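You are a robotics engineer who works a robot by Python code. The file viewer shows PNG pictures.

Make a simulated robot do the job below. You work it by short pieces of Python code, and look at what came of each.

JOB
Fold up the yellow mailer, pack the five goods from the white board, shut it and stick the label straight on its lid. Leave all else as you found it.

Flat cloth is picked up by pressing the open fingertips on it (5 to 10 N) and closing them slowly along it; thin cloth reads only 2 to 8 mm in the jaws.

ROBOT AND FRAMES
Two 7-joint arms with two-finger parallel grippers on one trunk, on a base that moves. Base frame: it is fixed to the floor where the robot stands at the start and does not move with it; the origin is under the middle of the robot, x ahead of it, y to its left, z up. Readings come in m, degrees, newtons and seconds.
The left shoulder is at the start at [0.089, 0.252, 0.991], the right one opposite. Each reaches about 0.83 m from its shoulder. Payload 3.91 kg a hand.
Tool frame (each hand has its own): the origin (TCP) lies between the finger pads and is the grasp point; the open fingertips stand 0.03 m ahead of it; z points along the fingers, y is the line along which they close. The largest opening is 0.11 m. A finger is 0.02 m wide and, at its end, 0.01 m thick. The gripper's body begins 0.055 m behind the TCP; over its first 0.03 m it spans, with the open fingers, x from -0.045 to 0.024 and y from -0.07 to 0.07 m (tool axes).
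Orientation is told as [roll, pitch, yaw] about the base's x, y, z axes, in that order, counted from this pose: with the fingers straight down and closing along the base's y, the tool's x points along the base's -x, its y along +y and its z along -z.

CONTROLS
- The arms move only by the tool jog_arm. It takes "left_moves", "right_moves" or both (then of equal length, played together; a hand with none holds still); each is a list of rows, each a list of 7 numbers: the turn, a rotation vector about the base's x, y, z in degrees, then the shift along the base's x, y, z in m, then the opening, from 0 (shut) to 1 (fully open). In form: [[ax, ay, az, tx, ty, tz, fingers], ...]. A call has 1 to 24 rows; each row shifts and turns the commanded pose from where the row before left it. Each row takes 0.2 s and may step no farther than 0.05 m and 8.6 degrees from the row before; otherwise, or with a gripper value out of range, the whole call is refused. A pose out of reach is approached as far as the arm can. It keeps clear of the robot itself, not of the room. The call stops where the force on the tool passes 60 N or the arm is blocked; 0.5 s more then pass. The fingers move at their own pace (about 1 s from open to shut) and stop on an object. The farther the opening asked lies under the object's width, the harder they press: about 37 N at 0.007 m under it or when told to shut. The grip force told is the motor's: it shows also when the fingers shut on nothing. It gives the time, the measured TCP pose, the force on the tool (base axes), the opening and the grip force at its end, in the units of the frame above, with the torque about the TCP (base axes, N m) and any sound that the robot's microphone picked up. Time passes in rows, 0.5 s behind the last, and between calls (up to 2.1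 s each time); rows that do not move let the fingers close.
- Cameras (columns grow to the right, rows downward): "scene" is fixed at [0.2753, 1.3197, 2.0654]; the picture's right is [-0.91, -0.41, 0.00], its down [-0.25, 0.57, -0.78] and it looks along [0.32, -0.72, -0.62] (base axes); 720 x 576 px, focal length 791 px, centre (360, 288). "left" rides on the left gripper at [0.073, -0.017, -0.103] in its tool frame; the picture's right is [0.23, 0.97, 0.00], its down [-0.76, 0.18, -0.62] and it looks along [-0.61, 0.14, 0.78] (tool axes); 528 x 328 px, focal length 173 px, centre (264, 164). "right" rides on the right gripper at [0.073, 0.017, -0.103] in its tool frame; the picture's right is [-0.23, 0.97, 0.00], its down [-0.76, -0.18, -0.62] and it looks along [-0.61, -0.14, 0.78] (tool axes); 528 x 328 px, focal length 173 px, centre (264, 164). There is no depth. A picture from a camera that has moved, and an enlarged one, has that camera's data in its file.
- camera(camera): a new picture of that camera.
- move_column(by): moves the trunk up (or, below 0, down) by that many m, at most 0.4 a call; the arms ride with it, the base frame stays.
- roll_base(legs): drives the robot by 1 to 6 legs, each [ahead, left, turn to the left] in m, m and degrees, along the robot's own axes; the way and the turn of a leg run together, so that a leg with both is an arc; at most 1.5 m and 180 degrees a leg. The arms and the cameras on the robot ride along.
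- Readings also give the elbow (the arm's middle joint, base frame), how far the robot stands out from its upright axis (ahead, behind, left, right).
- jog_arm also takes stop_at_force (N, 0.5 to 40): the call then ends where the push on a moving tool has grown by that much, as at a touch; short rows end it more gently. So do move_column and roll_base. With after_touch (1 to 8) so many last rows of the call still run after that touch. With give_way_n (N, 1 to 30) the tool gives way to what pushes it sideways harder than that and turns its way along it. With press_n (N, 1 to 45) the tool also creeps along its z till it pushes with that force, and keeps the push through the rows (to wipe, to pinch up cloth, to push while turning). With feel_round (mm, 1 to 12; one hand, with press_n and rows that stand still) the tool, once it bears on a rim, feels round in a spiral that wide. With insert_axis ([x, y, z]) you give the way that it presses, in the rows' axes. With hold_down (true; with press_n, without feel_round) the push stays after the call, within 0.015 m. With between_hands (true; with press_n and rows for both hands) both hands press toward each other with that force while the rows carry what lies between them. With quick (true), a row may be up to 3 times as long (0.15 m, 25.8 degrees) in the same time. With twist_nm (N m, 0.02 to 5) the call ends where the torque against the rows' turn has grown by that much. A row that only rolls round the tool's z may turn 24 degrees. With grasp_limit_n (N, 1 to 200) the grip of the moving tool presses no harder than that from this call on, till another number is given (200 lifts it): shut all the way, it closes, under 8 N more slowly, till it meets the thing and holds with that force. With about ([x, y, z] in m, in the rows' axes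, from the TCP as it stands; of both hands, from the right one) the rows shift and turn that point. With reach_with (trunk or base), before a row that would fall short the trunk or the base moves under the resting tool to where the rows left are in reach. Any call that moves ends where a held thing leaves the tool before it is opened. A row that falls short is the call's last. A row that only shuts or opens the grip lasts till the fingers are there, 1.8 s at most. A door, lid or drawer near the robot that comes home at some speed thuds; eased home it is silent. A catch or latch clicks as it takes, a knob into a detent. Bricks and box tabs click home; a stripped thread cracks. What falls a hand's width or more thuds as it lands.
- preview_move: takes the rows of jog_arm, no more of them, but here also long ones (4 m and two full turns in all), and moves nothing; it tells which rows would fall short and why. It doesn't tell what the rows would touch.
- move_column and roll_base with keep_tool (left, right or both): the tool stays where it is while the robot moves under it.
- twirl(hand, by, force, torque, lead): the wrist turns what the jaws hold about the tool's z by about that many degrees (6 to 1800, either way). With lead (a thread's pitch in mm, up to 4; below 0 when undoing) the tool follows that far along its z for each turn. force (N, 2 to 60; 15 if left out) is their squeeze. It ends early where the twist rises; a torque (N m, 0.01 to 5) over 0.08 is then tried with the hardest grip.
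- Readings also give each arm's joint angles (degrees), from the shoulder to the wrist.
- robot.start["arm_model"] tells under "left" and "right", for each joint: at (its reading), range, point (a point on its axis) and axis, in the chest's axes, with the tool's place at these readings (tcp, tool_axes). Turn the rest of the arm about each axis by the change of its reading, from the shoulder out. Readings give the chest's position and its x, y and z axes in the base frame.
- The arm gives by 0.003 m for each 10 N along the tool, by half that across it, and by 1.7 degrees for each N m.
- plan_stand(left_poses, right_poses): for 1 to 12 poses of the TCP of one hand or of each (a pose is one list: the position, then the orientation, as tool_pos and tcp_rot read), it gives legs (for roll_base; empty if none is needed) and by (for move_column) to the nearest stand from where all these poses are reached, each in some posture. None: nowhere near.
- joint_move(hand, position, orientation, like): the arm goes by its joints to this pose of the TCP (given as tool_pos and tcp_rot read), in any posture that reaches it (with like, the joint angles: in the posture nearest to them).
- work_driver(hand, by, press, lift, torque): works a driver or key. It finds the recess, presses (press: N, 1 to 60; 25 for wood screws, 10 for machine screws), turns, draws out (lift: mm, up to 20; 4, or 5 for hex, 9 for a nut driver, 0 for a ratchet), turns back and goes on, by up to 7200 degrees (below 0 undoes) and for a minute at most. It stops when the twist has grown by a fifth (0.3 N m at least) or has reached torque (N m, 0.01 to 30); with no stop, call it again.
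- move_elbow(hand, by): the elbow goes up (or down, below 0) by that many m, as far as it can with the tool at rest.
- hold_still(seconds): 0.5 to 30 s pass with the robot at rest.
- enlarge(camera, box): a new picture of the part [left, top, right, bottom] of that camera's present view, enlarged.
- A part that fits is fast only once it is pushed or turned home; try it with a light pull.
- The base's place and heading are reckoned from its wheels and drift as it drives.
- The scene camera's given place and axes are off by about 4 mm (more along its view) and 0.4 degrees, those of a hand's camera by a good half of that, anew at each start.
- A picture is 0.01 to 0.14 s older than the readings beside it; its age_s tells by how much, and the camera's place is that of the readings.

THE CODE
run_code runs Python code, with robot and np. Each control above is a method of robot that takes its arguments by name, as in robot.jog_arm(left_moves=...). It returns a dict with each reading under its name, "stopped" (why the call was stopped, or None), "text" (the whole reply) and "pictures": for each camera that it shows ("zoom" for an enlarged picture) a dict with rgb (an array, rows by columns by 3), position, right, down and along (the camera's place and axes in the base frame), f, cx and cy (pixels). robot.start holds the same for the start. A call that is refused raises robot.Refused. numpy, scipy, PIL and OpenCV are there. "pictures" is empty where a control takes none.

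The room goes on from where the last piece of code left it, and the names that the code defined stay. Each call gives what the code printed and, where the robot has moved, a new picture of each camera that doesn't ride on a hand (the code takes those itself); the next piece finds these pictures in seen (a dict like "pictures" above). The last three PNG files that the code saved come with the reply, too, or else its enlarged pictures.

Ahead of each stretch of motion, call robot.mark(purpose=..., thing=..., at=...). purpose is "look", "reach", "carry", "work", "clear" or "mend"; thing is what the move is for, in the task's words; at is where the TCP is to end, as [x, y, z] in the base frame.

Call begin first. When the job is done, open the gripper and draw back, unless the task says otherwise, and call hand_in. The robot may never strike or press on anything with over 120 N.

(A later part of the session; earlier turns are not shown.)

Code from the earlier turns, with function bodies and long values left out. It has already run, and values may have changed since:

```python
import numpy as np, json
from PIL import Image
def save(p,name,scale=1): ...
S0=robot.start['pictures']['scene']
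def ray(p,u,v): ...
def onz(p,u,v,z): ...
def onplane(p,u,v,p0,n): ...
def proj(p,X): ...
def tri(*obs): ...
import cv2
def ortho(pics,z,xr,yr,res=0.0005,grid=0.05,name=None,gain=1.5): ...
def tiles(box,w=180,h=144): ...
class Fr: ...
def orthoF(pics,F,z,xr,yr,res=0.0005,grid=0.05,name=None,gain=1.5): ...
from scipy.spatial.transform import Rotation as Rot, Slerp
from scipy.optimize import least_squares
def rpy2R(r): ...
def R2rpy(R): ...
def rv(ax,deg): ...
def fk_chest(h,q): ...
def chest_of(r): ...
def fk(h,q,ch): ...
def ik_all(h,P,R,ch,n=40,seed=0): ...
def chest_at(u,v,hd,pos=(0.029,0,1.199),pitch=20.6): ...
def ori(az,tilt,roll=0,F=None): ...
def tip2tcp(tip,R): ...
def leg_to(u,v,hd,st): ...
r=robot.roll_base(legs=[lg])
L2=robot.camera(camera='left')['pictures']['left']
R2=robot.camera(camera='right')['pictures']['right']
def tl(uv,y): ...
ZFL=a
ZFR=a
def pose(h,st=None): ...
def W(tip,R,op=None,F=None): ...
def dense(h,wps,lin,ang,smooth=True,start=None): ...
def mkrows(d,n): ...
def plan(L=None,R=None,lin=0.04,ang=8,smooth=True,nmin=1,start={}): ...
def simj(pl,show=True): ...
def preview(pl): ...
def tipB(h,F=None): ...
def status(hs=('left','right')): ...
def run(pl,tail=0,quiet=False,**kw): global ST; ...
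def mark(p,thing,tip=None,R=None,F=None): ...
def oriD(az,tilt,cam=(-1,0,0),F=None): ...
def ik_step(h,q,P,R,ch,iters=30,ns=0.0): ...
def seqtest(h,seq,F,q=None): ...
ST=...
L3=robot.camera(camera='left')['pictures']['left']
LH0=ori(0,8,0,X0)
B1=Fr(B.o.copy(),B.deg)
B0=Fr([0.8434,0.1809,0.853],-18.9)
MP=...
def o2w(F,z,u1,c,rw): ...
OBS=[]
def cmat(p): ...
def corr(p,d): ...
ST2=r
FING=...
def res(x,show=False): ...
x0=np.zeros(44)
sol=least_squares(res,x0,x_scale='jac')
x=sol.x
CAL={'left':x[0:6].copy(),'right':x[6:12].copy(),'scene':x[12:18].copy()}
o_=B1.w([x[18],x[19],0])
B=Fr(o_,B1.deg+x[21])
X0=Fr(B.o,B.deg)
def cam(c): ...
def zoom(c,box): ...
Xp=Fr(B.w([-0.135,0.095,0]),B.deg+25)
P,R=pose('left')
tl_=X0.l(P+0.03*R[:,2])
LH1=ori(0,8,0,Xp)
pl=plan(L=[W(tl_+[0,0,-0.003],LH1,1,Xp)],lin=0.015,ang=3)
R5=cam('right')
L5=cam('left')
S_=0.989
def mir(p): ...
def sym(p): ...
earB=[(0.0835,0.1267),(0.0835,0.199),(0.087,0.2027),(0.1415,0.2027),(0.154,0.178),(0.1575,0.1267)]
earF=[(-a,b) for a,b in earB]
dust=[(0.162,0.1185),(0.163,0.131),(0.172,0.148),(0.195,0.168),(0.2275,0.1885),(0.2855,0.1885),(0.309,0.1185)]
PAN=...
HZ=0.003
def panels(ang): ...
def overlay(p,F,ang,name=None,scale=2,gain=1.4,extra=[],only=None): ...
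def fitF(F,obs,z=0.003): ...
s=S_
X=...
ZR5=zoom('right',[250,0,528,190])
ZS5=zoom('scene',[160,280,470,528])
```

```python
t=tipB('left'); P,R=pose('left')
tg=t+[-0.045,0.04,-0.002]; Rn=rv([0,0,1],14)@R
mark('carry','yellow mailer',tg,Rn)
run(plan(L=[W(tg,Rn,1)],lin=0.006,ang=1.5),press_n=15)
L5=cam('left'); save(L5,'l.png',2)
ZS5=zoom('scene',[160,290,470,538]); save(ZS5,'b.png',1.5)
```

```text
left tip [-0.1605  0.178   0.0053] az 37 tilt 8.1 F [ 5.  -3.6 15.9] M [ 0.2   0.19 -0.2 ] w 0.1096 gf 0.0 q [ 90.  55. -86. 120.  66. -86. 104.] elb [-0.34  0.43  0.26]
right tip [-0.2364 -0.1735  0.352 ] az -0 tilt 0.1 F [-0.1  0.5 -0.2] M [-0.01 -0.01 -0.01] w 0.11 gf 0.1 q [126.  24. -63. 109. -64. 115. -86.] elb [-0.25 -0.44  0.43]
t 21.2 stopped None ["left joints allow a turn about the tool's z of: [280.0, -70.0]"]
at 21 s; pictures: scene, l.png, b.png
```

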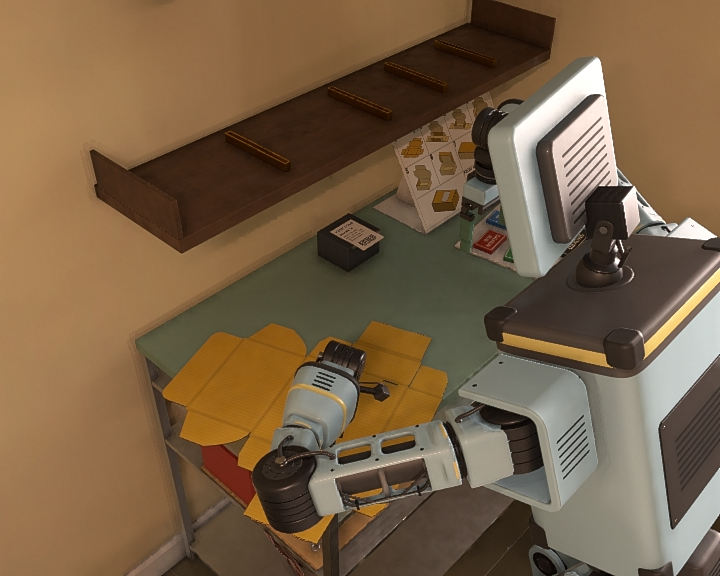

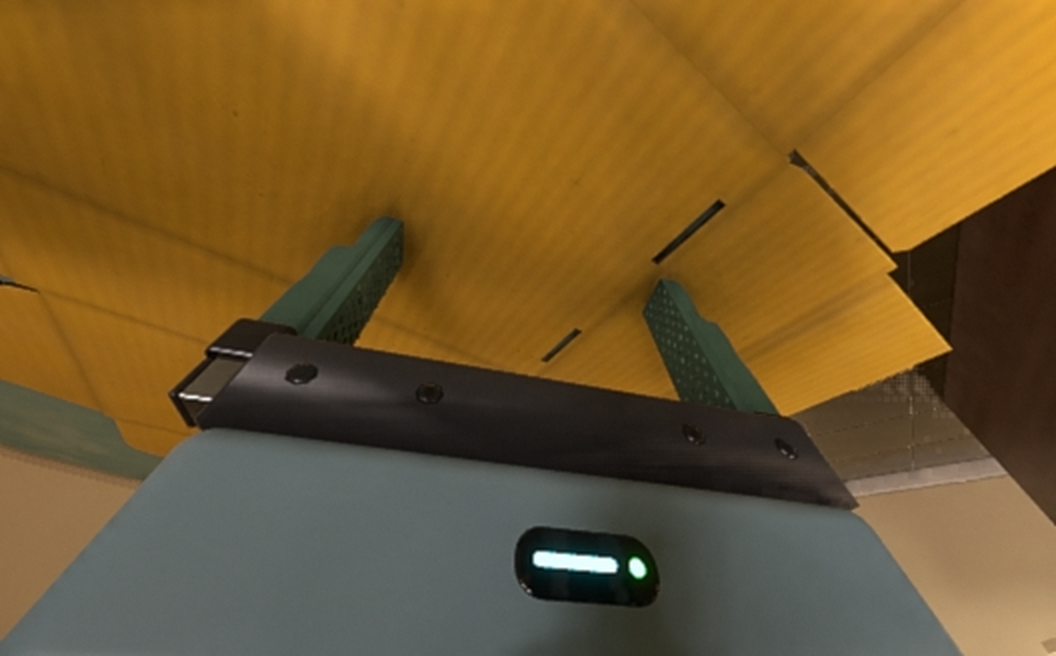

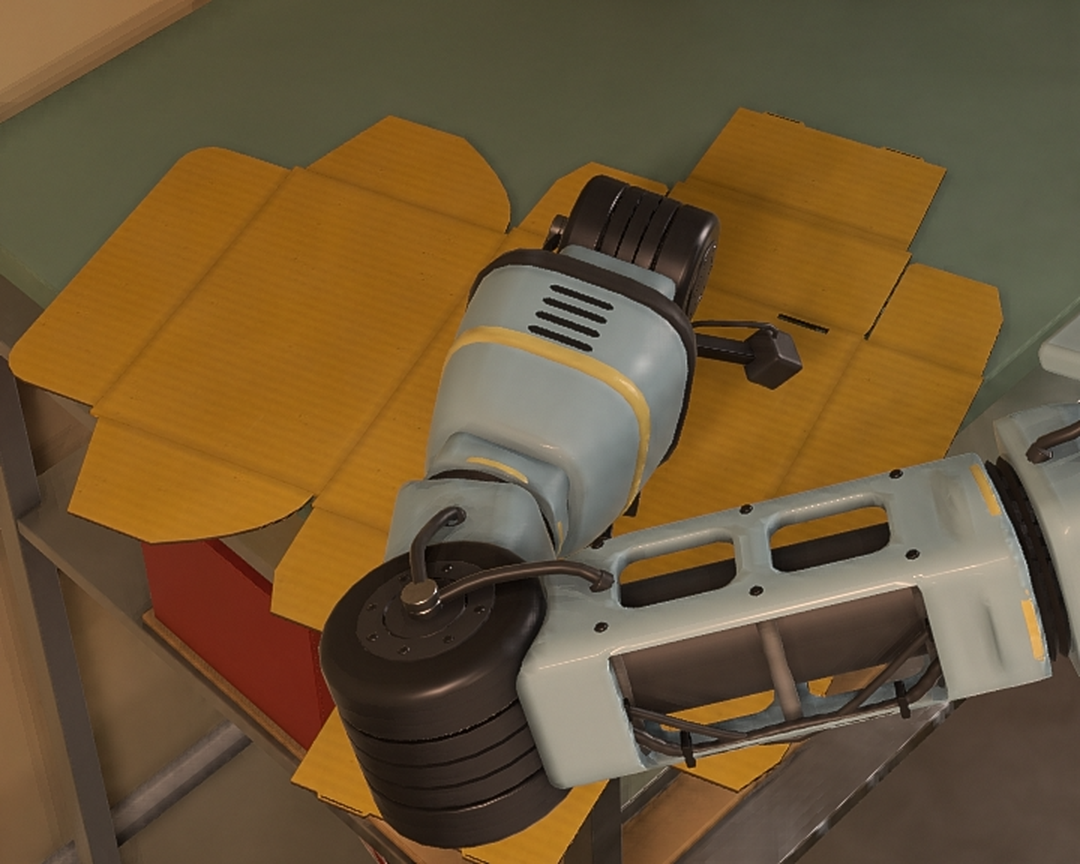

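```python
X=fitF(X,[((-0.026*s,0.123*s),L5,(656/2,261/2)),((-0.059*s,0.123*s),L5,(721/2,202/2)),((0.026*s,0.123*s),L5,(578/2,330/2)),((0.059*s,0.123*s),L5,(544/2,361/2)),
  ((0.0748*s,-0.292*s),ZS5,(741/1.5,107/1.5)),((-0.0748*s,-0.292*s),ZS5,(946/1.5,168/1.5)),((0.3165*s,-0.119*s),ZS5,(298/1.5,166/1.5))])
print('L tip in X',tipB('left',X))
from scipy.spatial import cKDTree
def boxpts(x,y,z,d=0.004):
    g=[np.linspace(a,b,max(2,int(np.ceil((b-a)/d))+1)) for a,b in (x,y,z)]
    P=np.stack(np.meshgrid(*g,indexing='ij'),-1); m=np.zeros(P.shape[:3],bool); m[[0,-1]]=1;m[:,[0,-1]]=1;m[:,:,[0,-1]]=1
    return P[m]
def cylpts(r,z0,z1,d=0.008):
    a=np.linspace(0,2*np.pi,int(2*np.pi*r/d),endpoint=False);zz=np.arange(z0,z1+1e-6,d)
    return np.array([[r*np.cos(t),r*np.sin(t),z] for t in a for z in zz])
_HC={}
def handpts(h,op):
    key=(h,round(op,2))
    if key in _HC: return _HC[key]
    g=0.055*op; sy=-1 if h=='left' else 1; o={}
    for nm,sg in (('f+',1),('f-',-1)):
        P=np.vstack([boxpts((-.01,.01),(g,g+.01),(0.005,0.0295)),boxpts((-.0105,.0105),(g,g+.0165),(-0.05,0.005))]); o[nm]=P*[1,sg,1]
    hp=boxpts((-.015,.012),(g-0.003,g+.018),(-0.063,-0.048))
    o['body']=np.vstack([hp,hp*[1,-1,1],boxpts((-.025,.024),(-.057,.057),(-0.078,-0.058),0.006),boxpts((-.026,.024),(-.047,.047),(-0.115,-0.078),0.006),boxpts((-.05,-.025),(-.022,.022),(-0.112,-0.07),0.006)])
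    o['cam']=np.vstack([boxpts((.058,.093),(sy*.017-.02,sy*.017+.02),(-0.14,-0.1),0.006),boxpts((.03,.065),(sy*.01-.012,sy*.01+.012),(-0.15,-0.125),0.006)])
    sp=np.random.RandomState(0).randn(500,3);sp=sp/np.linalg.norm(sp,axis=1)[:,None]*0.056+[0,0,-0.19]
    o['wrist']=np.vstack([cylpts(0.04,-0.17,-0.112),sp])
    _HC[key]=o; return o
def armpts(h,q,ch):
    pts=fk(h,q,ch)[2];w,e=pts[5],pts[3];d=(e-w)/np.linalg.norm(e-w);a=np.cross(d,[0,0,1.]);a/=np.linalg.norm(a);b=np.cross(d,a);o=[]
    for sd,rr in [(0.06,0.06),(0.08,0.068),(0.1,0.066),(0.13,0.06),(0.16,0.052),(0.19,0.045),(0.23,0.045),(0.27,0.06),(0.31,0.066),(0.35,0.05)]:
        for t in np.linspace(0,2*np.pi,24,endpoint=False): o.append(w+d*sd+rr*(a*np.cos(t)+b*np.sin(t)))
    return np.array(o)
def polydist(Pw,poly):
    o=poly[0];e1=poly[1]-poly[0];e1=e1/np.linalg.norm(e1);n=np.cross(poly[1]-poly[0],poly[2]-poly[1]);n/=np.linalg.norm(n);e2=np.cross(n,e1)
    Q=(Pw-o)@np.stack([e1,e2,n],1);V=(poly-o)@np.stack([e1,e2],1);A=V;Bv=np.roll(V,-1,0)-V
    dv=Q[:,None,:2]-A[None];t=np.clip((dv*Bv).sum(-1)/((Bv*Bv).sum(-1)+1e-12),0,1);de=np.linalg.norm(dv-t[...,None]*Bv,axis=-1).min(1)
    cr=Bv[None,:,0]*dv[...,1]-Bv[None,:,1]*dv[...,0];ins=(cr>=-1e-9).all(1)|(cr<=1e-9).all(1)
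    return np.hypot(np.where(ins,0,de),Q[:,2]).min()
OBST={'table':([-0.247,-0.93,-0.03],[0.371,0.265,0]),'frame':([-0.235,-0.92,-0.85],[0.36,0.255,-0.03]),'shelf':([0.10,-0.95,0.36],[0.4,0.27,0.46]),'disp':([0.188,-0.362,0],[0.30,-0.243,0.08]),'counter':([-1.3,0.235,-0.05],[-0.615,1.2,0.03]),'wall':([0.39,-2,-1],[0.5,2,2]),'rwall':([-2,-1.1,-1],[2,-0.945,2])}
def check(h,P,R,op,F,ang,q=None,other=None,lim=0.012):
    parts={k:v@R.T+P for k,v in handpts(h,op).items()}
    if q is not None: parts['arm']=armpts(h,q,chest_of(ST))
    out=[]
    pn={k:F.w(v) for k,v in panels(ang).items() if not k.startswith('slot')} if ang is not None else {}
    for k,v in parts.items():
        for j,poly in pn.items():
            if np.linalg.norm(v-poly.mean(0),axis=1).min()>0.17: continue
            d=polydist(v,poly)
            if d<lim: out.append('%s~%s %.0f'%(k,j,d*1000))
        vb=B.l(v)
        for j,(lo,hi) in OBST.items():
            dd=np.maximum(np.array(lo)-vb,vb-np.array(hi));d=(np.linalg.norm(np.maximum(dd,0),axis=1)+np.minimum(dd.max(1),0)).min()
            if d<(lim if j in('table',) and k!='arm' else 0.025): out.append('%s~%s %.0f'%(k,j.upper(),d*1000))
        if other is not None:
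            d=other.query(v)[0].min()
            if d<0.025: out.append('%s~OTHER %.0f'%(k,d*1000))
    return ', '.join(out)
def othertree(h,P=None,R=None,op=None,q=None):
    if P is None: P,R=pose(h);op=ST[h+'_gripper_width']/0.11;q=ST[h+'_joint angles']
    pts=[v@R.T+P for v in handpts(h,op).values()]
    if q is not None: pts.append(armpts(h,q,chest_of(ST)))
    return cKDTree(np.vstack(pts))
def checkseq(h,seq,F,other=True,q=None,lim=0.012):
    "seq: (tip,R,op,angles)"
    ch=chest_of(ST); q=np.array(ST[h+'_joint angles'],float) if q is None else q; st=fk(h,q,ch)[:2]
    ot=othertree('left' if h=='right' else 'right') if other is True else other
    for tip,R,op,ang in seq:
        d=dense(h,[W(tip,R,None,F)],0.03,6,start=st); rows,P,Rs=mkrows(d,max(1,int(d[0])+1)); es=[]
        for p,Rm in zip(P,Rs): q,e=ik_step(h,q,p,Rm,ch,ns=1);es.append(e)
        st=(P[-1],Rs[-1]); print(np.round(tip,3),q.round(0),('ERR %.3f'%max(es)) if max(es)>0.002 else '','|',check(h,P[-1],R,op,F,ang,q,ot,lim))
    return q
def Wq(seq,F): return [W(t,R,op,F) for t,R,op,_ in seq]
def fw(th,rr,off,v):   # front wall at angle th: point at radius rr, 'off' outside it
    a=np.radians(th); return [-0.079-rr*np.cos(a)-off*np.sin(a),v,0.003+rr*np.sin(a)-off*np.cos(a)]
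Ra=ori(25,62,0,X);Rb=ori(35,55,0,X)
seq=[([-0.215,0.0,0.06],ori(25,45,0,X),0,{}),([-0.20,0.02,-0.02],Ra,0,{}),([-0.148,0.03,-0.028],Ra,0,{})]
for th,v in [(0,0.03),(15,0.025),(30,0.02),(45,0.01),(60,0),(75,-0.015),(90,-0.03),(105,-0.04)]:
    seq.append((fw(th,0.062,0.016,v),Ra,0,{'F':th}))
_=checkseq('right',seq,X)
```

```text
pose [-0.1382  0.0999 18.954 ] res mm [ 0.6 -0.4 -0.8 -0.5 -0.2 -0.5  1.  -0.4  0.5  1.1 -2.1 -0.3  1.   1. ]
L tip in X [0.0043 0.0811 0.0053]
[-0.215  0.     0.06 ] [ 113.  -11. -117.  136. -152.   86.  -65.]  | 
[-0.2   0.02 -0.02] [ 107.  -23. -133.  123. -164.   89.  -52.] ERR 0.038 | 
[-0.148  0.03  -0.028] [ 110.  -23. -134.  115. -164.   80.  -53.] ERR 0.038 | f-~F 9
[-0.141  0.03  -0.013] [ 112.  -23. -133.  116. -164.   79.  -52.] ERR 0.035 | f+~F 0, f-~F 0
[-0.143  0.025  0.004] [ 116.  -23. -132.  119. -164.   80.  -50.] ERR 0.030 | f+~F 2, f-~F 0
[-0.141  0.02   0.02 ] [ 119.  -23. -132.  121. -164.   80.  -47.] ERR 0.025 | f+~F 6, f-~F 3
[-0.134  0.01   0.036] [ 124.  -23. -132.  123. -164.   79.  -44.] ERR 0.020 | f+~F 7, f-~F 4
[-0.124  0.     0.049] [ 129.  -23. -133.  125. -164.   77.  -40.] ERR 0.017 | f+~F 8, f-~F 4
[-0.111 -0.015  0.059] [ 134.  -23. -135.  125. -164.   73.  -36.] ERR 0.016 | f+~F 10, f-~F 6
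[-0.095 -0.03   0.065] [ 138.  -23. -137.  125. -164.   70.  -33.] ERR 0.019 | f-~F 8
[-0.078 -0.04   0.067] [ 140.  -23. -138.  124. -164.   66.  -31.] ERR 0.022 | f-~F 10
at 21 s; pictures: none, as the robot has not moved
```

```python
Ra=oriD(48,58,(-1,0,0),X)
seq=[([-0.215,-0.03,0.07],oriD(48,40,(-1,0,0),X),0,{}),([-0.20,-0.01,-0.02],Ra,0,{}),([-0.148,0.02,-0.028],Ra,0,{})]
for th,v in [(0,0.02),(15,0.015),(30,0.01),(45,0.0),(60,-0.01),(75,-0.02),(90,-0.03),(105,-0.04)]:
    seq.append((fw(th,0.062,0.016,v),Ra,0,{'F':th}))
_=checkseq('right',seq,X)
pl=plan(R=Wq(seq,X));preview(pl)
print(B.l(X.w([-0.148,0.02,0])))
```

```text
[-0.215 -0.03   0.07 ] [  95.   15. -102.  140. -147.   72.  -60.]  | 
[-0.2  -0.01 -0.02] [   9.    9.  -49.  128. -164.   58. -137.] ERR 0.005 | 
[-0.148  0.02  -0.028] [  17.    3.  -51.  117. -164.   57. -134.]  | f+~F 1, f-~F 8
[-0.141  0.02  -0.013] [  20.    3.  -52.  118. -164.   59. -130.]  | f+~F 0, f-~F 0
[-0.143  0.015  0.004] [  24.    5.  -54.  121. -164.   61. -126.]  | f+~F 0, f-~F 0
[-0.141  0.01   0.02 ] [  28.    7.  -56.  123. -163.   63. -120.]  | f+~F 0, f-~F 3
[-0.134  0.     0.036] [  36.   11.  -60.  125. -161.   63. -112.]  | f+~F 2, f-~F 8
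[-0.124 -0.01   0.049] [  44.   14.  -63.  125. -158.   62. -106.]  | f+~F 3, f-~F 7
[-0.111 -0.02   0.059] [  50.   16.  -65.  125. -155.   61. -102.]  | f+~F 5, f-~F 7
[-0.095 -0.03   0.065] [  55.   18.  -66.  123. -152.   59. -100.]  | f+~F 8, f-~F 8
[-0.078 -0.04   0.067] [  58.   19.  -67.  121. -149.   56. -100.]  | f+~F 9, f-~F 7
right hand would fall short: row 11, 12 (row 11: joint 5 at its end (1 is at the shoulder); short by 0.039 m and 7.0 degrees; another posture of the arm reaches the last pose; with reach_with the robot looks for a place from which the rows are in reach)
[-0.2847  0.0707  0.    ]
at 21 s; pictures: scene
```

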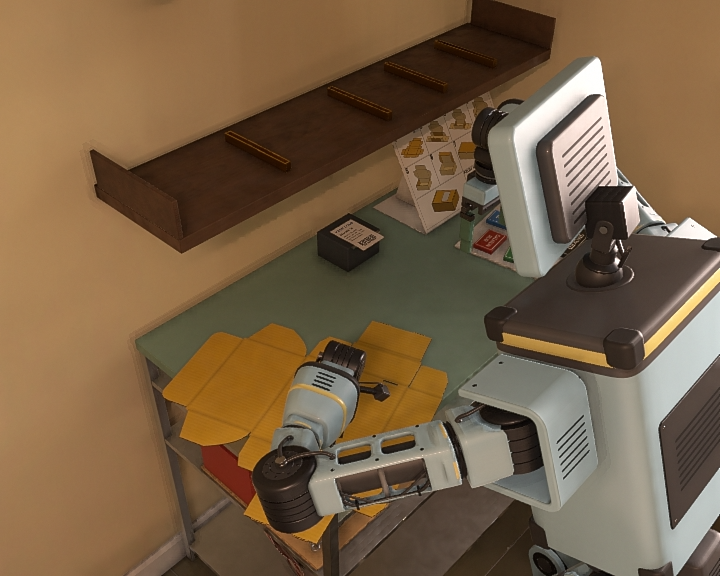

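```python
ch=chest_of(ST)
Ra=oriD(42,58,(-1,0,0),X);Rp=oriD(48,45,(-1,0,0),X)
Pg=tip2tcp(X.w([-0.20,-0.05,0.10]),Rp)
qg,e=ik_step('right',[70,25,-75,135,40,-60,90],Pg,Rp,ch);print(qg,e)
def jpath(h,qg):
    qa=np.array(ST[h+'_joint angles']);ch=chest_of(ST)
    for s_ in np.linspace(0,1,9):
        p,R,pts,_=fk(h,qa+(qg-qa)*s_,ch);print(round(s_,2),B.l(p).round(2),'wr',B.l(pts[5]).round(2),'elb',B.l(pts[3]).round(2))
jpath('right',qg)
seq=[([-0.195,-0.015,-0.015],Ra,0,{}),([-0.146,0.02,-0.03],Ra,0,{})]
for th,v in [(0,0.02),(15,0.015),(30,0.01),(45,0.0),(60,-0.01),(75,-0.02),(90,-0.03),(105,-0.04),(120,-0.04)]:
    seq.append((fw(th,0.062,0.014,v),Ra,0,{'F':th}))
_=checkseq('right',seq,X,q=qg)
P,R=pose('left')
for th in (90,105,120,130): print(th,check('left',P,R,1,X,{'F':th}))
```

```text
[ 72.3304  21.2294 -79.0791 143.2143  33.0823 -81.1203  98.2277] 1.4352946545965025e-05
0.0 [-0.24 -0.17  0.38] wr [-0.24 -0.17  0.57] elb [-0.24 -0.45  0.43]
0.12 [-0.3  -0.1   0.35] wr [-0.23 -0.16  0.52] elb [-0.23 -0.45  0.39]
0.25 [-0.35 -0.05  0.36] wr [-0.23 -0.15  0.47] elb [-0.23 -0.44  0.36]
0.38 [-0.37 -0.01  0.4 ] wr [-0.24 -0.15  0.42] elb [-0.23 -0.44  0.32]
0.5 [-0.35  0.02  0.42] wr [-0.26 -0.15  0.37] elb [-0.23 -0.44  0.28]
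0.62 [-0.3   0.04  0.39] wr [-0.28 -0.14  0.33] elb [-0.24 -0.44  0.24]
0.75 [-0.27  0.04  0.32] wr [-0.31 -0.15  0.3 ] elb [-0.25 -0.43  0.21]
0.88 [-0.27  0.02  0.22] wr [-0.34 -0.15  0.27] elb [-0.27 -0.43  0.17]
1.0 [-0.32 -0.03  0.12] wr [-0.37 -0.16  0.26] elb [-0.29 -0.43  0.14]
[-0.195 -0.015 -0.015] [ 40.  24. -80. 129.  -3. -55.  91.]  | 
[-0.146  0.02  -0.03 ] [ 37.  14. -73. 117.   2. -53.  82.]  | f+~F 1, f-~F 10
[-0.141  0.02  -0.011] [ 37.  12. -71. 119.   4. -56.  79.]  | f+~F 0, f-~F 0
[-0.143  0.015  0.006] [ 37.  12. -70. 122.   5. -59.  78.]  | f+~F 0, f-~F 0
[-0.14   0.01   0.022] [ 38.  12. -68. 124.   7. -62.  77.]  | f+~F 0, f-~F 2
[-0.133  0.     0.037] [ 40.  12. -66. 126.  10. -64.  76.]  | f+~F 0, f-~F 5
[-0.122 -0.01   0.05 ] [ 42.  13. -65. 126.  13. -65.  76.]  | f+~F 2, f-~F 5
[-0.109 -0.02   0.059] [ 45.  13. -64. 126.  16. -65.  76.]  | f+~F 4, f-~F 6
[-0.093 -0.03   0.065] [ 48.  14. -63. 124.  20. -64.  76.]  | f+~F 6, f-~F 6
[-0.076 -0.04   0.067] [ 51.  15. -62. 122.  23. -63.  76.]  | f+~F 8, f-~F 6
[-0.06  -0.04   0.064] [ 53.  15. -62. 119.  24. -61.  76.]  | f+~F 10, f-~F 6
90 f+~bot 2, f+~sL 1, f+~TABLE 4, f-~bot 2, f-~TABLE 5
105 f+~bot 2, f+~sL 1, f+~TABLE 4, f-~bot 2, f-~TABLE 5
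120 f+~bot 2, f+~F 8, f+~eFL 4, f+~sL 1, f+~TABLE 4, f-~bot 2, f-~TABLE 5, body~F 12, body~eFL 12
130 f+~bot 2, f+~F 2, f+~eFL 0, f+~sL 1, f+~TABLE 4, f-~bot 2, f-~TABLE 5
at 21 s; pictures: none, as the robot has not moved
```

```python
for az,tilt in [(48,45),(55,45),(52,50),(45,38)]:
    Ra=oriD(az,tilt,(-1,0,0),X)
    seq=[([-0.19,-0.02,0.04],Ra,0,{}),([-0.182,0.0,-0.018],Ra,0,{}),([-0.146,0.025,-0.04],Ra,0,{})]
    for th,v in [(0,0.025),(15,0.02),(30,0.01),(45,0.0),(60,-0.01),(75,-0.02),(90,-0.03),(105,-0.04)]:
        seq.append((fw(th,0.062,0.014+0.012*max(0,1-th/45),v),Ra,0,{'F':th}))
    print(az,tilt);pl=plan(R=Wq(seq,X));preview(pl)
    if (az,tilt)==(48,45): checkseq('right',seq,X)
```

```text
48 45
every row is in reach
[-0.19 -0.02  0.04] [  84.   18. -100.  134. -157.   67.  -66.]  | 
[-0.182  0.    -0.018] [  68.   17.  -95.  125. -163.   65.  -79.]  | 
[-0.146  0.025 -0.04 ] [  65.   12.  -92.  114. -162.   61.  -84.]  | f+~F 0, f-~F 5, body~F 9
[-0.141  0.025 -0.023] [  67.   11.  -91.  116. -160.   62.  -84.]  | f+~F 0, f-~F 0
[-0.145  0.02  -0.002] [  70.   12.  -91.  119. -158.   65.  -82.]  | f+~F 0, f-~F 0
[-0.142  0.01   0.018] [  74.   13.  -91.  122. -154.   66.  -80.]  | f+~F 0, f-~F 0
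[-0.133  0.     0.037] [  78.   14.  -90.  123. -151.   65.  -80.]  | f+~F 0, f-~F 1
[-0.122 -0.01   0.05 ] [  81.   15.  -89.  123. -147.   64.  -80.]  | f+~F 1, f-~F 4
[-0.109 -0.02   0.059] [  83.   16.  -89.  122. -144.   62.  -81.]  | f+~F 3, f-~F 5
[-0.093 -0.03   0.065] [  85.   18.  -88.  120. -140.   60.  -83.]  | f+~F 5, f-~F 5
[-0.076 -0.04   0.067] [  87.   19.  -88.  118. -138.   58.  -86.]  | f+~F 7, f-~F 5
55 45
every row is in reach
52 50
every row is in reach
45 38
every row is in reach
at 21 s; pictures: scene
```

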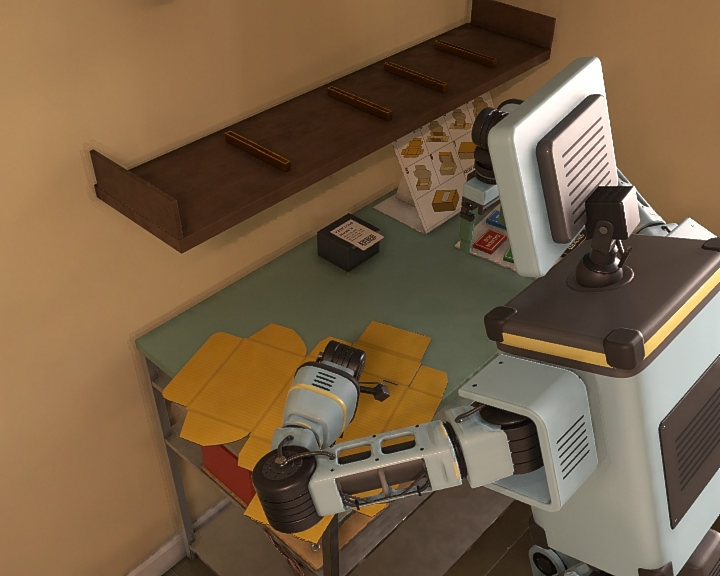

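```python
Ra=oriD(48,50,(-1,0,0),X)
mark('reach','front wall of the mailer',[-0.146,0.025,-0.04],Ra,X)
seq=[([-0.19,-0.02,0.04],Ra,0,{}),([-0.184,0.0,-0.02],Ra,0,{}),([-0.148,0.025,-0.038],Ra,0,{})]
run(plan(R=Wq(seq,X),lin=0.035))
R6=cam('right'); overlay(R6,X,{},'r.png')
```

```text
left tip [-0.1603  0.1793  0.0043] az 37 tilt 8.1 F [ 3.9 -2.6 16.7] M [ 0.19  0.13 -0.1 ] w 0.1096 gf 0.1 q [ 90.  56. -86. 120.  66. -86. 104.] elb [-0.34  0.43  0.26]
right tip [-0.3097  0.023   0.0194] az 67 tilt 50.1 F [-1.  -0.9 -0.4] M [ 0.   -0.01  0.  ] w 0.0 gf 28.7 q [  49.   20.  -77.  132. -164.   69.  -96.] elb [-0.38 -0.42  0.05]
t 24.8 stopped None ['right hand out of reach, approached as far as the arm can: row 12 (row 12: joint 5 at its end (1 is at the shoulder); short by 0.023 m and 0.0 degrees)', "right joints allow a turn about the tool's z of: [290.0, -80.0]"]
at 25 s; pictures: scene, r.png
```

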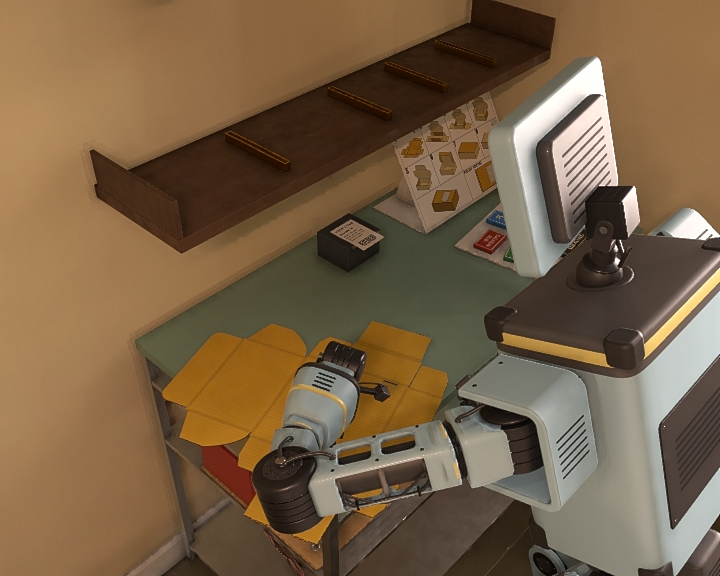

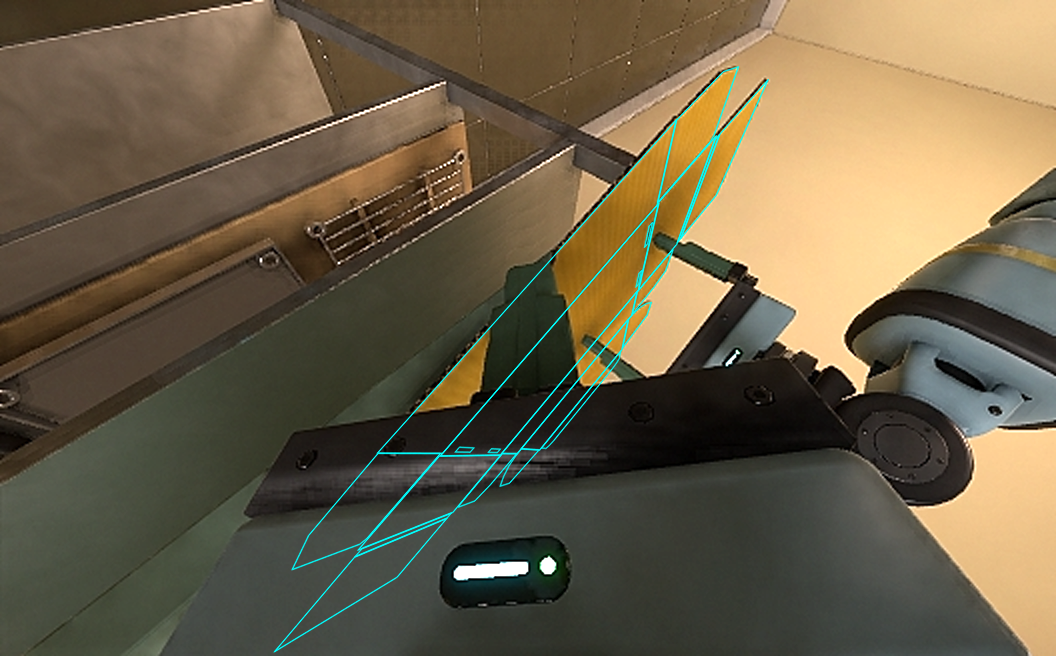

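```python
print(robot.preview_move(right_moves=[[0,0,0,0,0,0,0]])['text'])
def fseq(Ra):
    seq=[([-0.178,0.0,-0.02],Ra,0,{}),([-0.148,0.025,-0.04],Ra,0,{})]
    for th,v in [(0,0.025),(15,0.02),(30,0.01),(45,0.0),(60,-0.01),(75,-0.02),(90,-0.03),(105,-0.04)]:
        seq.append((fw(th,0.062,0.014+0.012*max(0,1-th/45),v),Ra,0,{'F':th}))
    return seq
for az,tilt in [(48,45),(55,45),(55,48),(48,42)]:
    Ra=oriD(az,tilt,(-1,0,0),X); print(az,tilt);pl=plan(R=Wq(fseq(Ra),X),lin=0.02,ang=3);preview(pl); checkseq('right',fseq(Ra)[:4],X)
```

```text
every row is in reach
48 45
every row is in reach
[-0.178  0.    -0.02 ] [  55.   17.  -84.  124. -163.   68.  -93.]  | 
[-0.148  0.025 -0.04 ] [  61.   12.  -89.  115. -162.   62.  -88.]  | f+~F 2, f-~F 7, body~F 11
[-0.141  0.025 -0.023] [  65.   11.  -90.  116. -160.   63.  -86.]  | f+~F 0, f-~F 0
[-0.145  0.02  -0.002] [  69.   12.  -90.  119. -158.   65.  -83.]  | f+~F 0, f-~F 0
55 45
every row is in reach
[-0.178  0.    -0.02 ] [  56.   18.  -81.  123. -155.   64.  -96.]  | 
[-0.148  0.025 -0.04 ] [  60.   13.  -85.  114. -155.   59.  -94.]  | f+~F 0, f-~F 4, body~F 5
[-0.141  0.025 -0.023] [  64.   12.  -86.  114. -152.   59.  -92.]  | f+~F 0, f-~F 0, body~F 7
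[-0.145  0.02  -0.002] [  67.   13.  -87.  118. -151.   61.  -89.]  | f+~F 0, f-~F 0, body~F 9
55 48
every row is in reach
[-0.178  0.    -0.02 ] [  52.   19.  -79.  123. -157.   61.  -98.]  | 
[-0.148  0.025 -0.04 ] [  54.   14.  -81.  114. -156.   57.  -98.]  | f+~F 1, f-~F 6, body~F 7
[-0.141  0.025 -0.023] [  58.   13.  -81.  115. -154.   58.  -96.]  | f+~F 0, f-~F 0, body~F 2
[-0.145  0.02  -0.002] [  61.   14.  -82.  118. -153.   60.  -93.]  | f+~F 0, f-~F 1, body~F 6
48 42
every row is in reach
[-0.178  0.    -0.02 ] [  58.   15.  -85.  124. -161.   71.  -93.]  | 
[-0.148  0.025 -0.04 ] [  67.   10.  -92.  114. -159.   64.  -86.]  | f+~F 1, f-~F 5, body~F 9
[-0.141  0.025 -0.023] [  71.   10.  -94.  115. -156.   64.  -82.]  | f+~F 0, f-~F 0
[-0.145  0.02  -0.002] [  76.   10.  -94.  118. -154.   65.  -79.]  | f+~F 0, f-~F 0
at 25 s; pictures: scene
```

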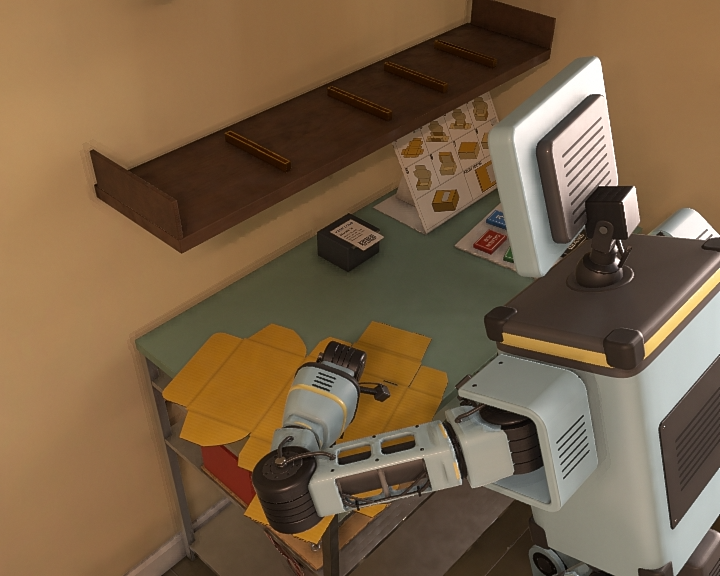

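```python
Ra=oriD(50,45,(-1,0,0),X); seq=fseq(Ra)
mark('work','front wall of the mailer',seq[6][0],Ra,X)
run(plan(R=Wq(seq[:7],X),lin=0.012,ang=3),tail=2)
R6=cam('right'); overlay(R6,X,{'F':60},'r.png'); L6=cam('left'); overlay(L6,X,{'F':60},'l.png')
ZS=zoom('scene',[260,300,470,468]); overlay(ZS,X,{'F':60},'b.png',1.5)
```

```text
left tip [-0.1603  0.1779  0.0057] az 38 tilt 8.0 F [ 4.6 -3.9 15.3] M [0.16 0.18 0.25] w 0.1092 gf 0.0 q [ 90.  55. -86. 120.  66. -86. 105.] elb [-0.34  0.43  0.26]
right tip [-0.2533  0.0539  0.0498] az 69 tilt 44.6 F [-3.4  0.5 -2.8] M [-0.05  0.1   0.06] w 0.0 gf 28.6 q [  61.   12.  -72.  122. -148.   75. -100.] elb [-0.32 -0.37  0.08]
t 28.7 stopped None ["right joints allow a turn about the tool's z of: [100.0, -150.0]"]
at 29 s; pictures: scene, r.png, l.png, b.png
```

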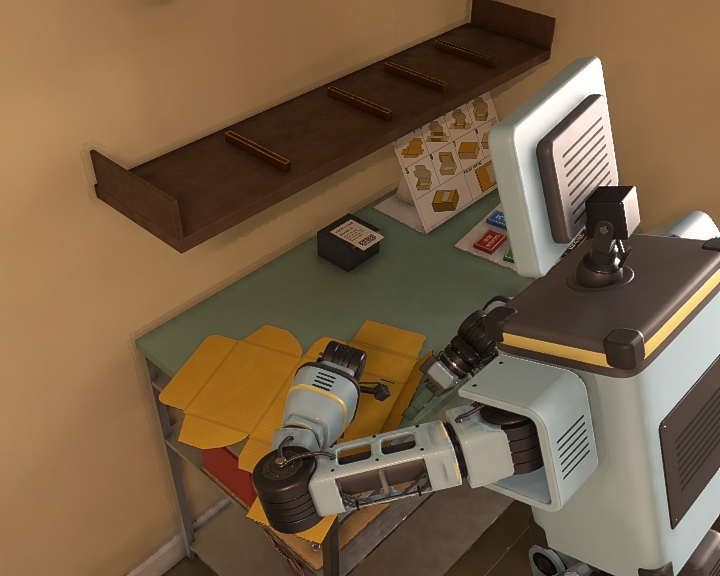

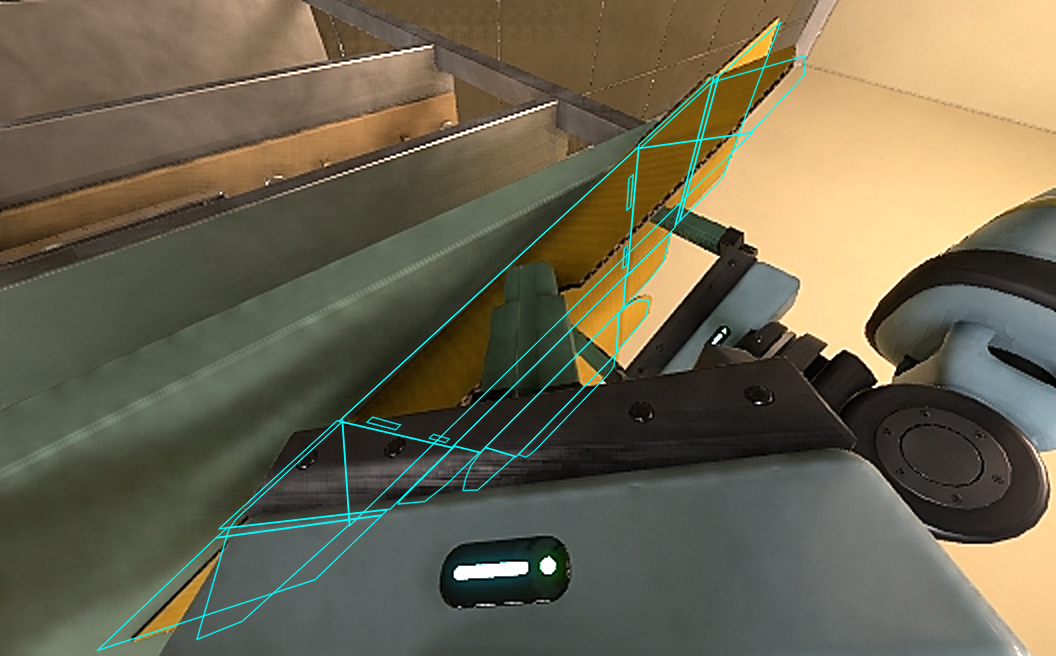

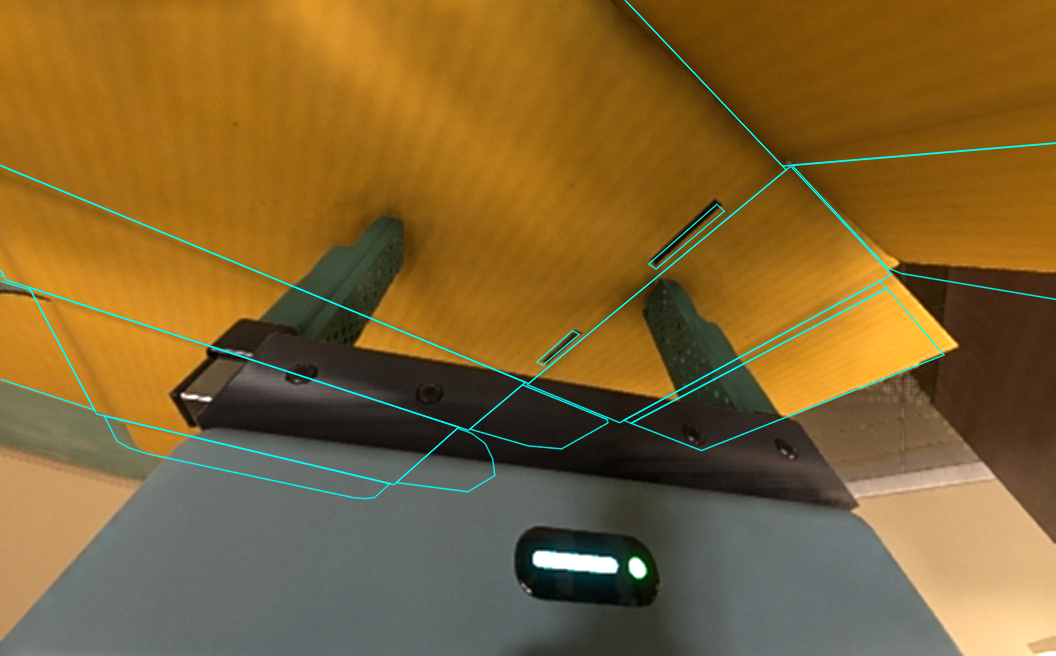

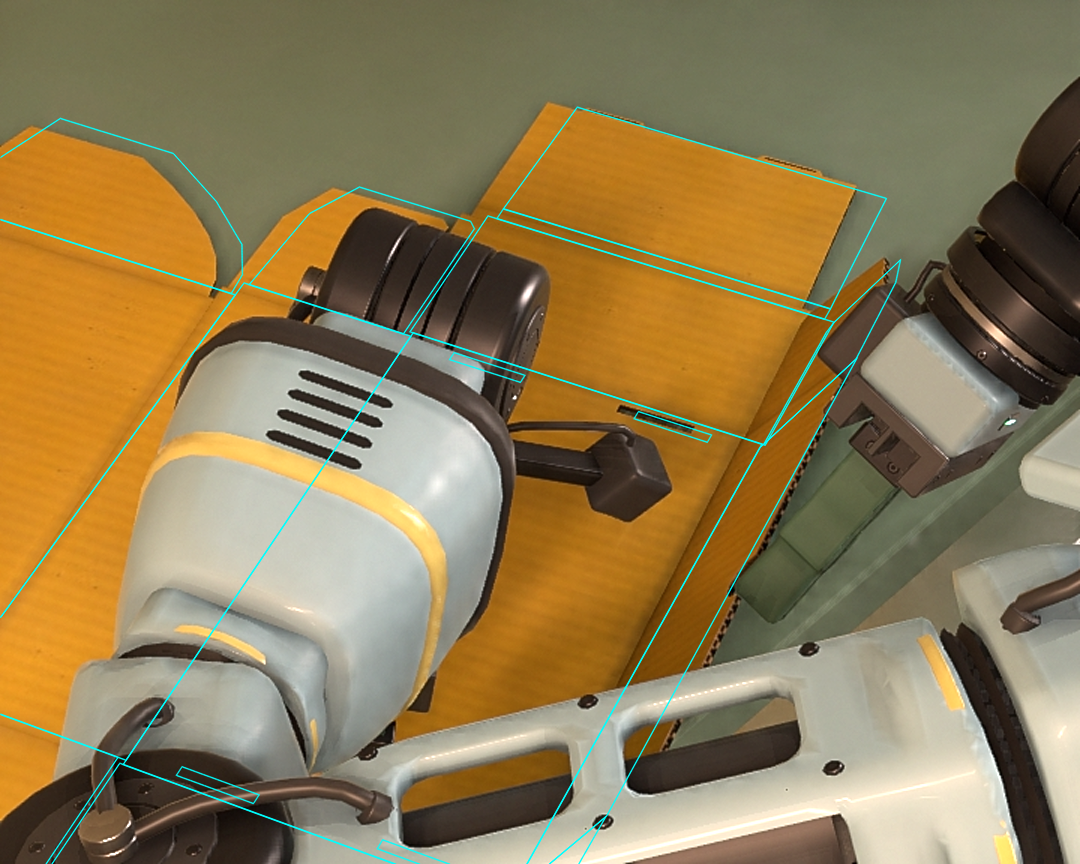

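```python
X=fitF(X,[((-0.026*s,0.123*s),L6,(652/2,262/2)),((-0.059*s,0.123*s),L6,(718/2,202/2)),((0.026*s,0.123*s),L6,(575/2,331/2)),((0.059*s,0.123*s),L6,(541/2,362/2)),
  ((0.0748*s,-0.292*s),ZS,(549/1.5,102/1.5)),((-0.0748*s,-0.292*s),ZS,(857/1.5,186/1.5)),((-0.0425*s,-0.123*s),ZS,(657/1.5,418/1.5))])
print(tipB('left',X),tipB('right',X))
ST=robot.jog_arm(left_moves=[[0,0,0,0,0,-0.002,1],[0,0,0,0,0,-0.002,1]]);status(['left'])
Ra=oriD(45,48,(-1,0,0),X)
seq=[(fw(th,0.056,0.012,v),Ra,0,{'F':th}) for th,v in [(65,-0.012),(80,-0.015),(95,-0.018),(110,-0.02)]]
checkseq('right',seq,X)
```

```text
pose [-0.1347  0.1    21.0003] res mm [ 0.5  0.1 -0.  -0.4 -0.7  0.8  0.1  1.4  0.6  0.  -0.5 -1.4 -0.  -0.5]
[0.004  0.0819 0.0057] [-0.1272 -0.0005  0.0498]
left tip [-0.1603  0.178   0.0056] az 39 tilt 8.1 F [ 4.1 -3.4 24.9] M [0.2  0.36 0.22] w 0.1092 gf 0.1 q [ 90.  55. -86. 120.  66. -86. 105.] elb [-0.34  0.43  0.26]
t 29.3 stopped None ["left joints allow a turn about the tool's z of: [280.0, -70.0]"]
[-0.114 -0.012  0.049] [  67.   16.  -77.  122. -150.   67.  -94.]  | f+~F 0, f-~F 3
[-0.101 -0.015  0.056] [  74.   16.  -81.  121. -147.   63.  -90.]  | f+~F 2, f-~F 3
[-0.086 -0.018  0.06 ] [  79.   16.  -83.  118. -145.   60.  -88.]  | f+~F 4, f-~F 4
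[-0.071 -0.02   0.06 ] [  81.   16.  -85.  116. -143.   58.  -89.]  | f+~F 6, f-~F 4
at 29 s; pictures: scene
```

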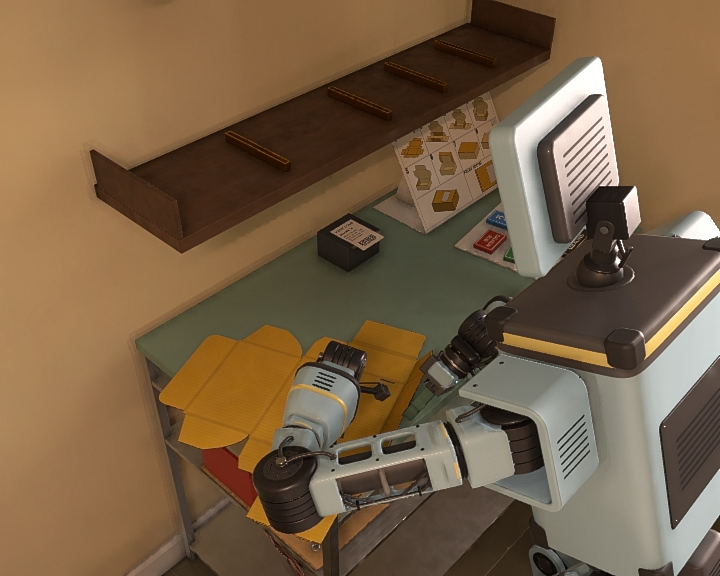

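```python
ST=robot.jog_arm(left_moves=[[0,0,0,0,0,-0.0025,1]])
seq=[(fw(th,0.064,0.010,v),Ra,0,{'F':th}) for th,v in [(65,-0.015),(80,-0.024),(95,-0.026),(112,-0.026)]]
mark('work','front wall of the mailer',seq[-1][0],Ra,X)
run(plan(R=Wq(seq,X),lin=0.010,ang=3),tail=2)
ZS=zoom('scene',[260,300,470,468]); overlay(ZS,X,{'F':110},'b.png',1.5)
R6=cam('right'); overlay(R6,X,{'F':110},'r.png')
```

```text
left tip [-0.1602  0.178   0.0056] az 39 tilt 7.9 F [ 1.3 -4.8 29. ] M [0.18 0.39 0.33] w 0.1092 gf 0.1 q [ 90.  55. -86. 120.  66. -86. 105.] elb [-0.34  0.42  0.26]
right tip [-0.1859  0.0508  0.0672] az 66 tilt 48.0 F [-4.  -1.4 -2. ] M [-0.07  0.09  0.07] w 0.0 gf 27.5 q [  65.   13.  -67.  115. -144.   68. -106.] elb [-0.31 -0.38  0.1 ]
t 31.9 stopped None ["right joints allow a turn about the tool's z of: [110.0, -150.0]"]
at 32 s; pictures: scene, b.png, r.png
```

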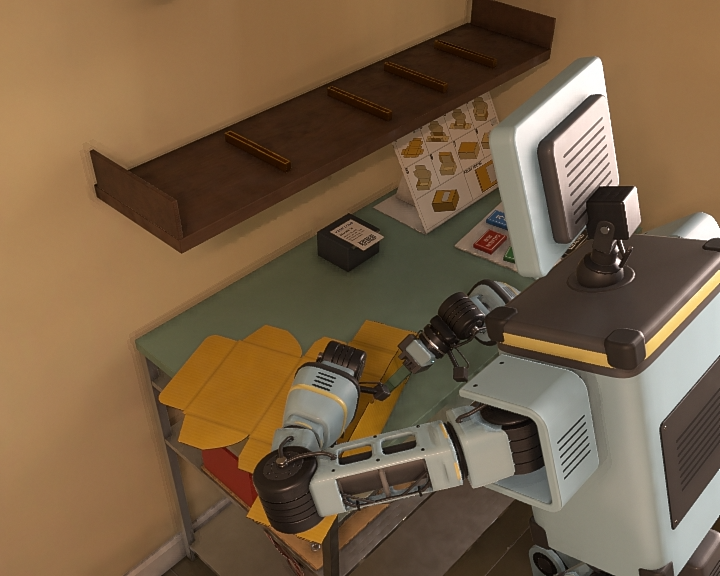

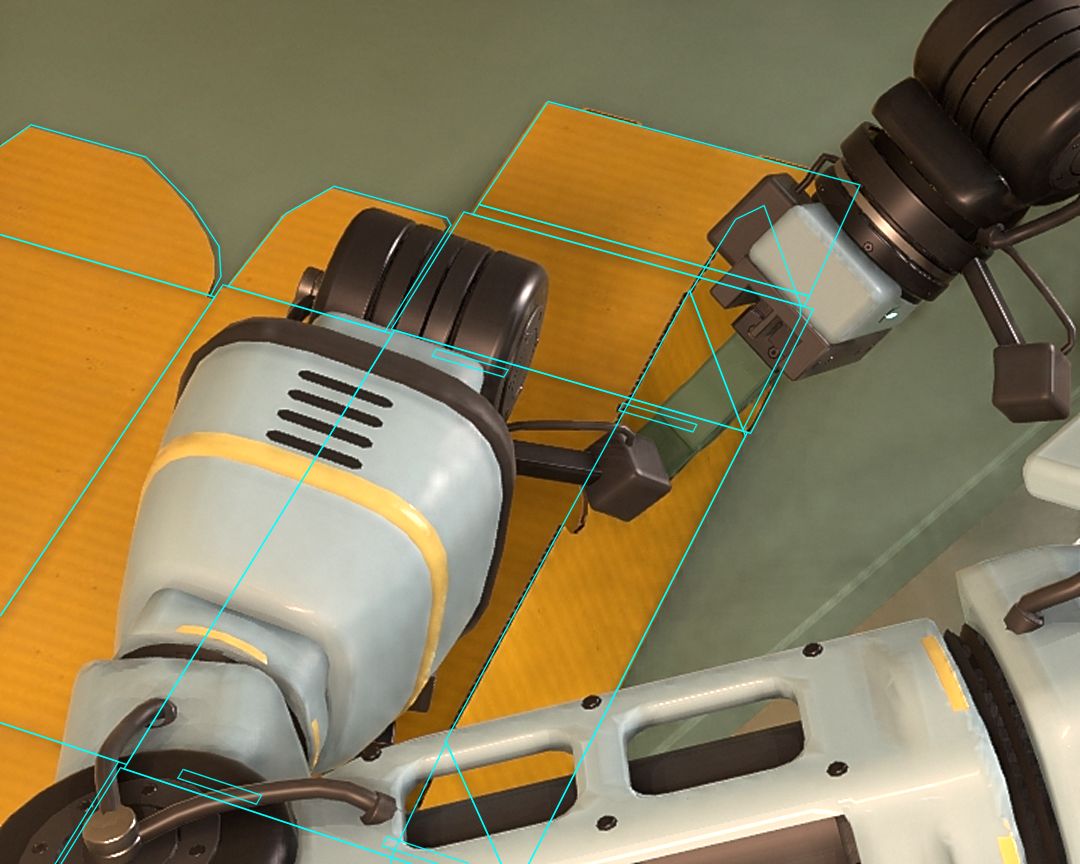

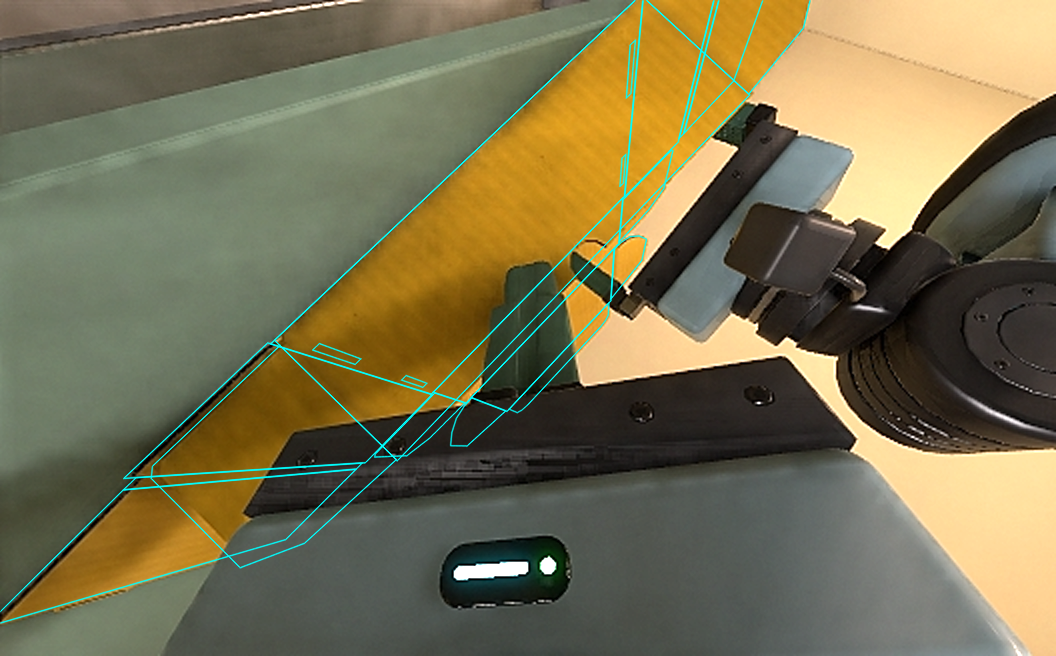

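```python
seq=[(fw(th,0.068,0.012,v),Ra,0,{'F':th}) for th,v in [(92,-0.03),(72,-0.035)]]
mark('clear','front wall of the mailer',seq[-1][0],Ra,X)
run(plan(R=Wq(seq,X),lin=0.015,ang=3),tail=2)
ZS=zoom('scene',[260,300,470,468]); overlay(ZS,X,{'F':90},'b.png',1.5)
R6=cam('right'); overlay(R6,X,{'F':90},'r.png')
```

```text
left tip [-0.1602  0.178   0.0056] az 39 tilt 7.9 F [ 2.1 -3.9 29.9] M [0.16 0.4  0.34] w 0.1092 gf 0.0 q [ 90.  55. -86. 120.  66. -86. 105.] elb [-0.34  0.43  0.26]
right tip [-0.2247  0.0292  0.0618] az 66 tilt 47.9 F [-1.3 -0.7  0. ] M [-0.01 -0.03  0.01] w 0.0 gf 28.4 q [  62.   16.  -69.  124. -148.   71. -102.] elb [-0.32 -0.41  0.09]
t 34.0 stopped None ["right joints allow a turn about the tool's z of: [110.0, -140.0]"]
at 34 s; pictures: scene, b.png, r.png
```

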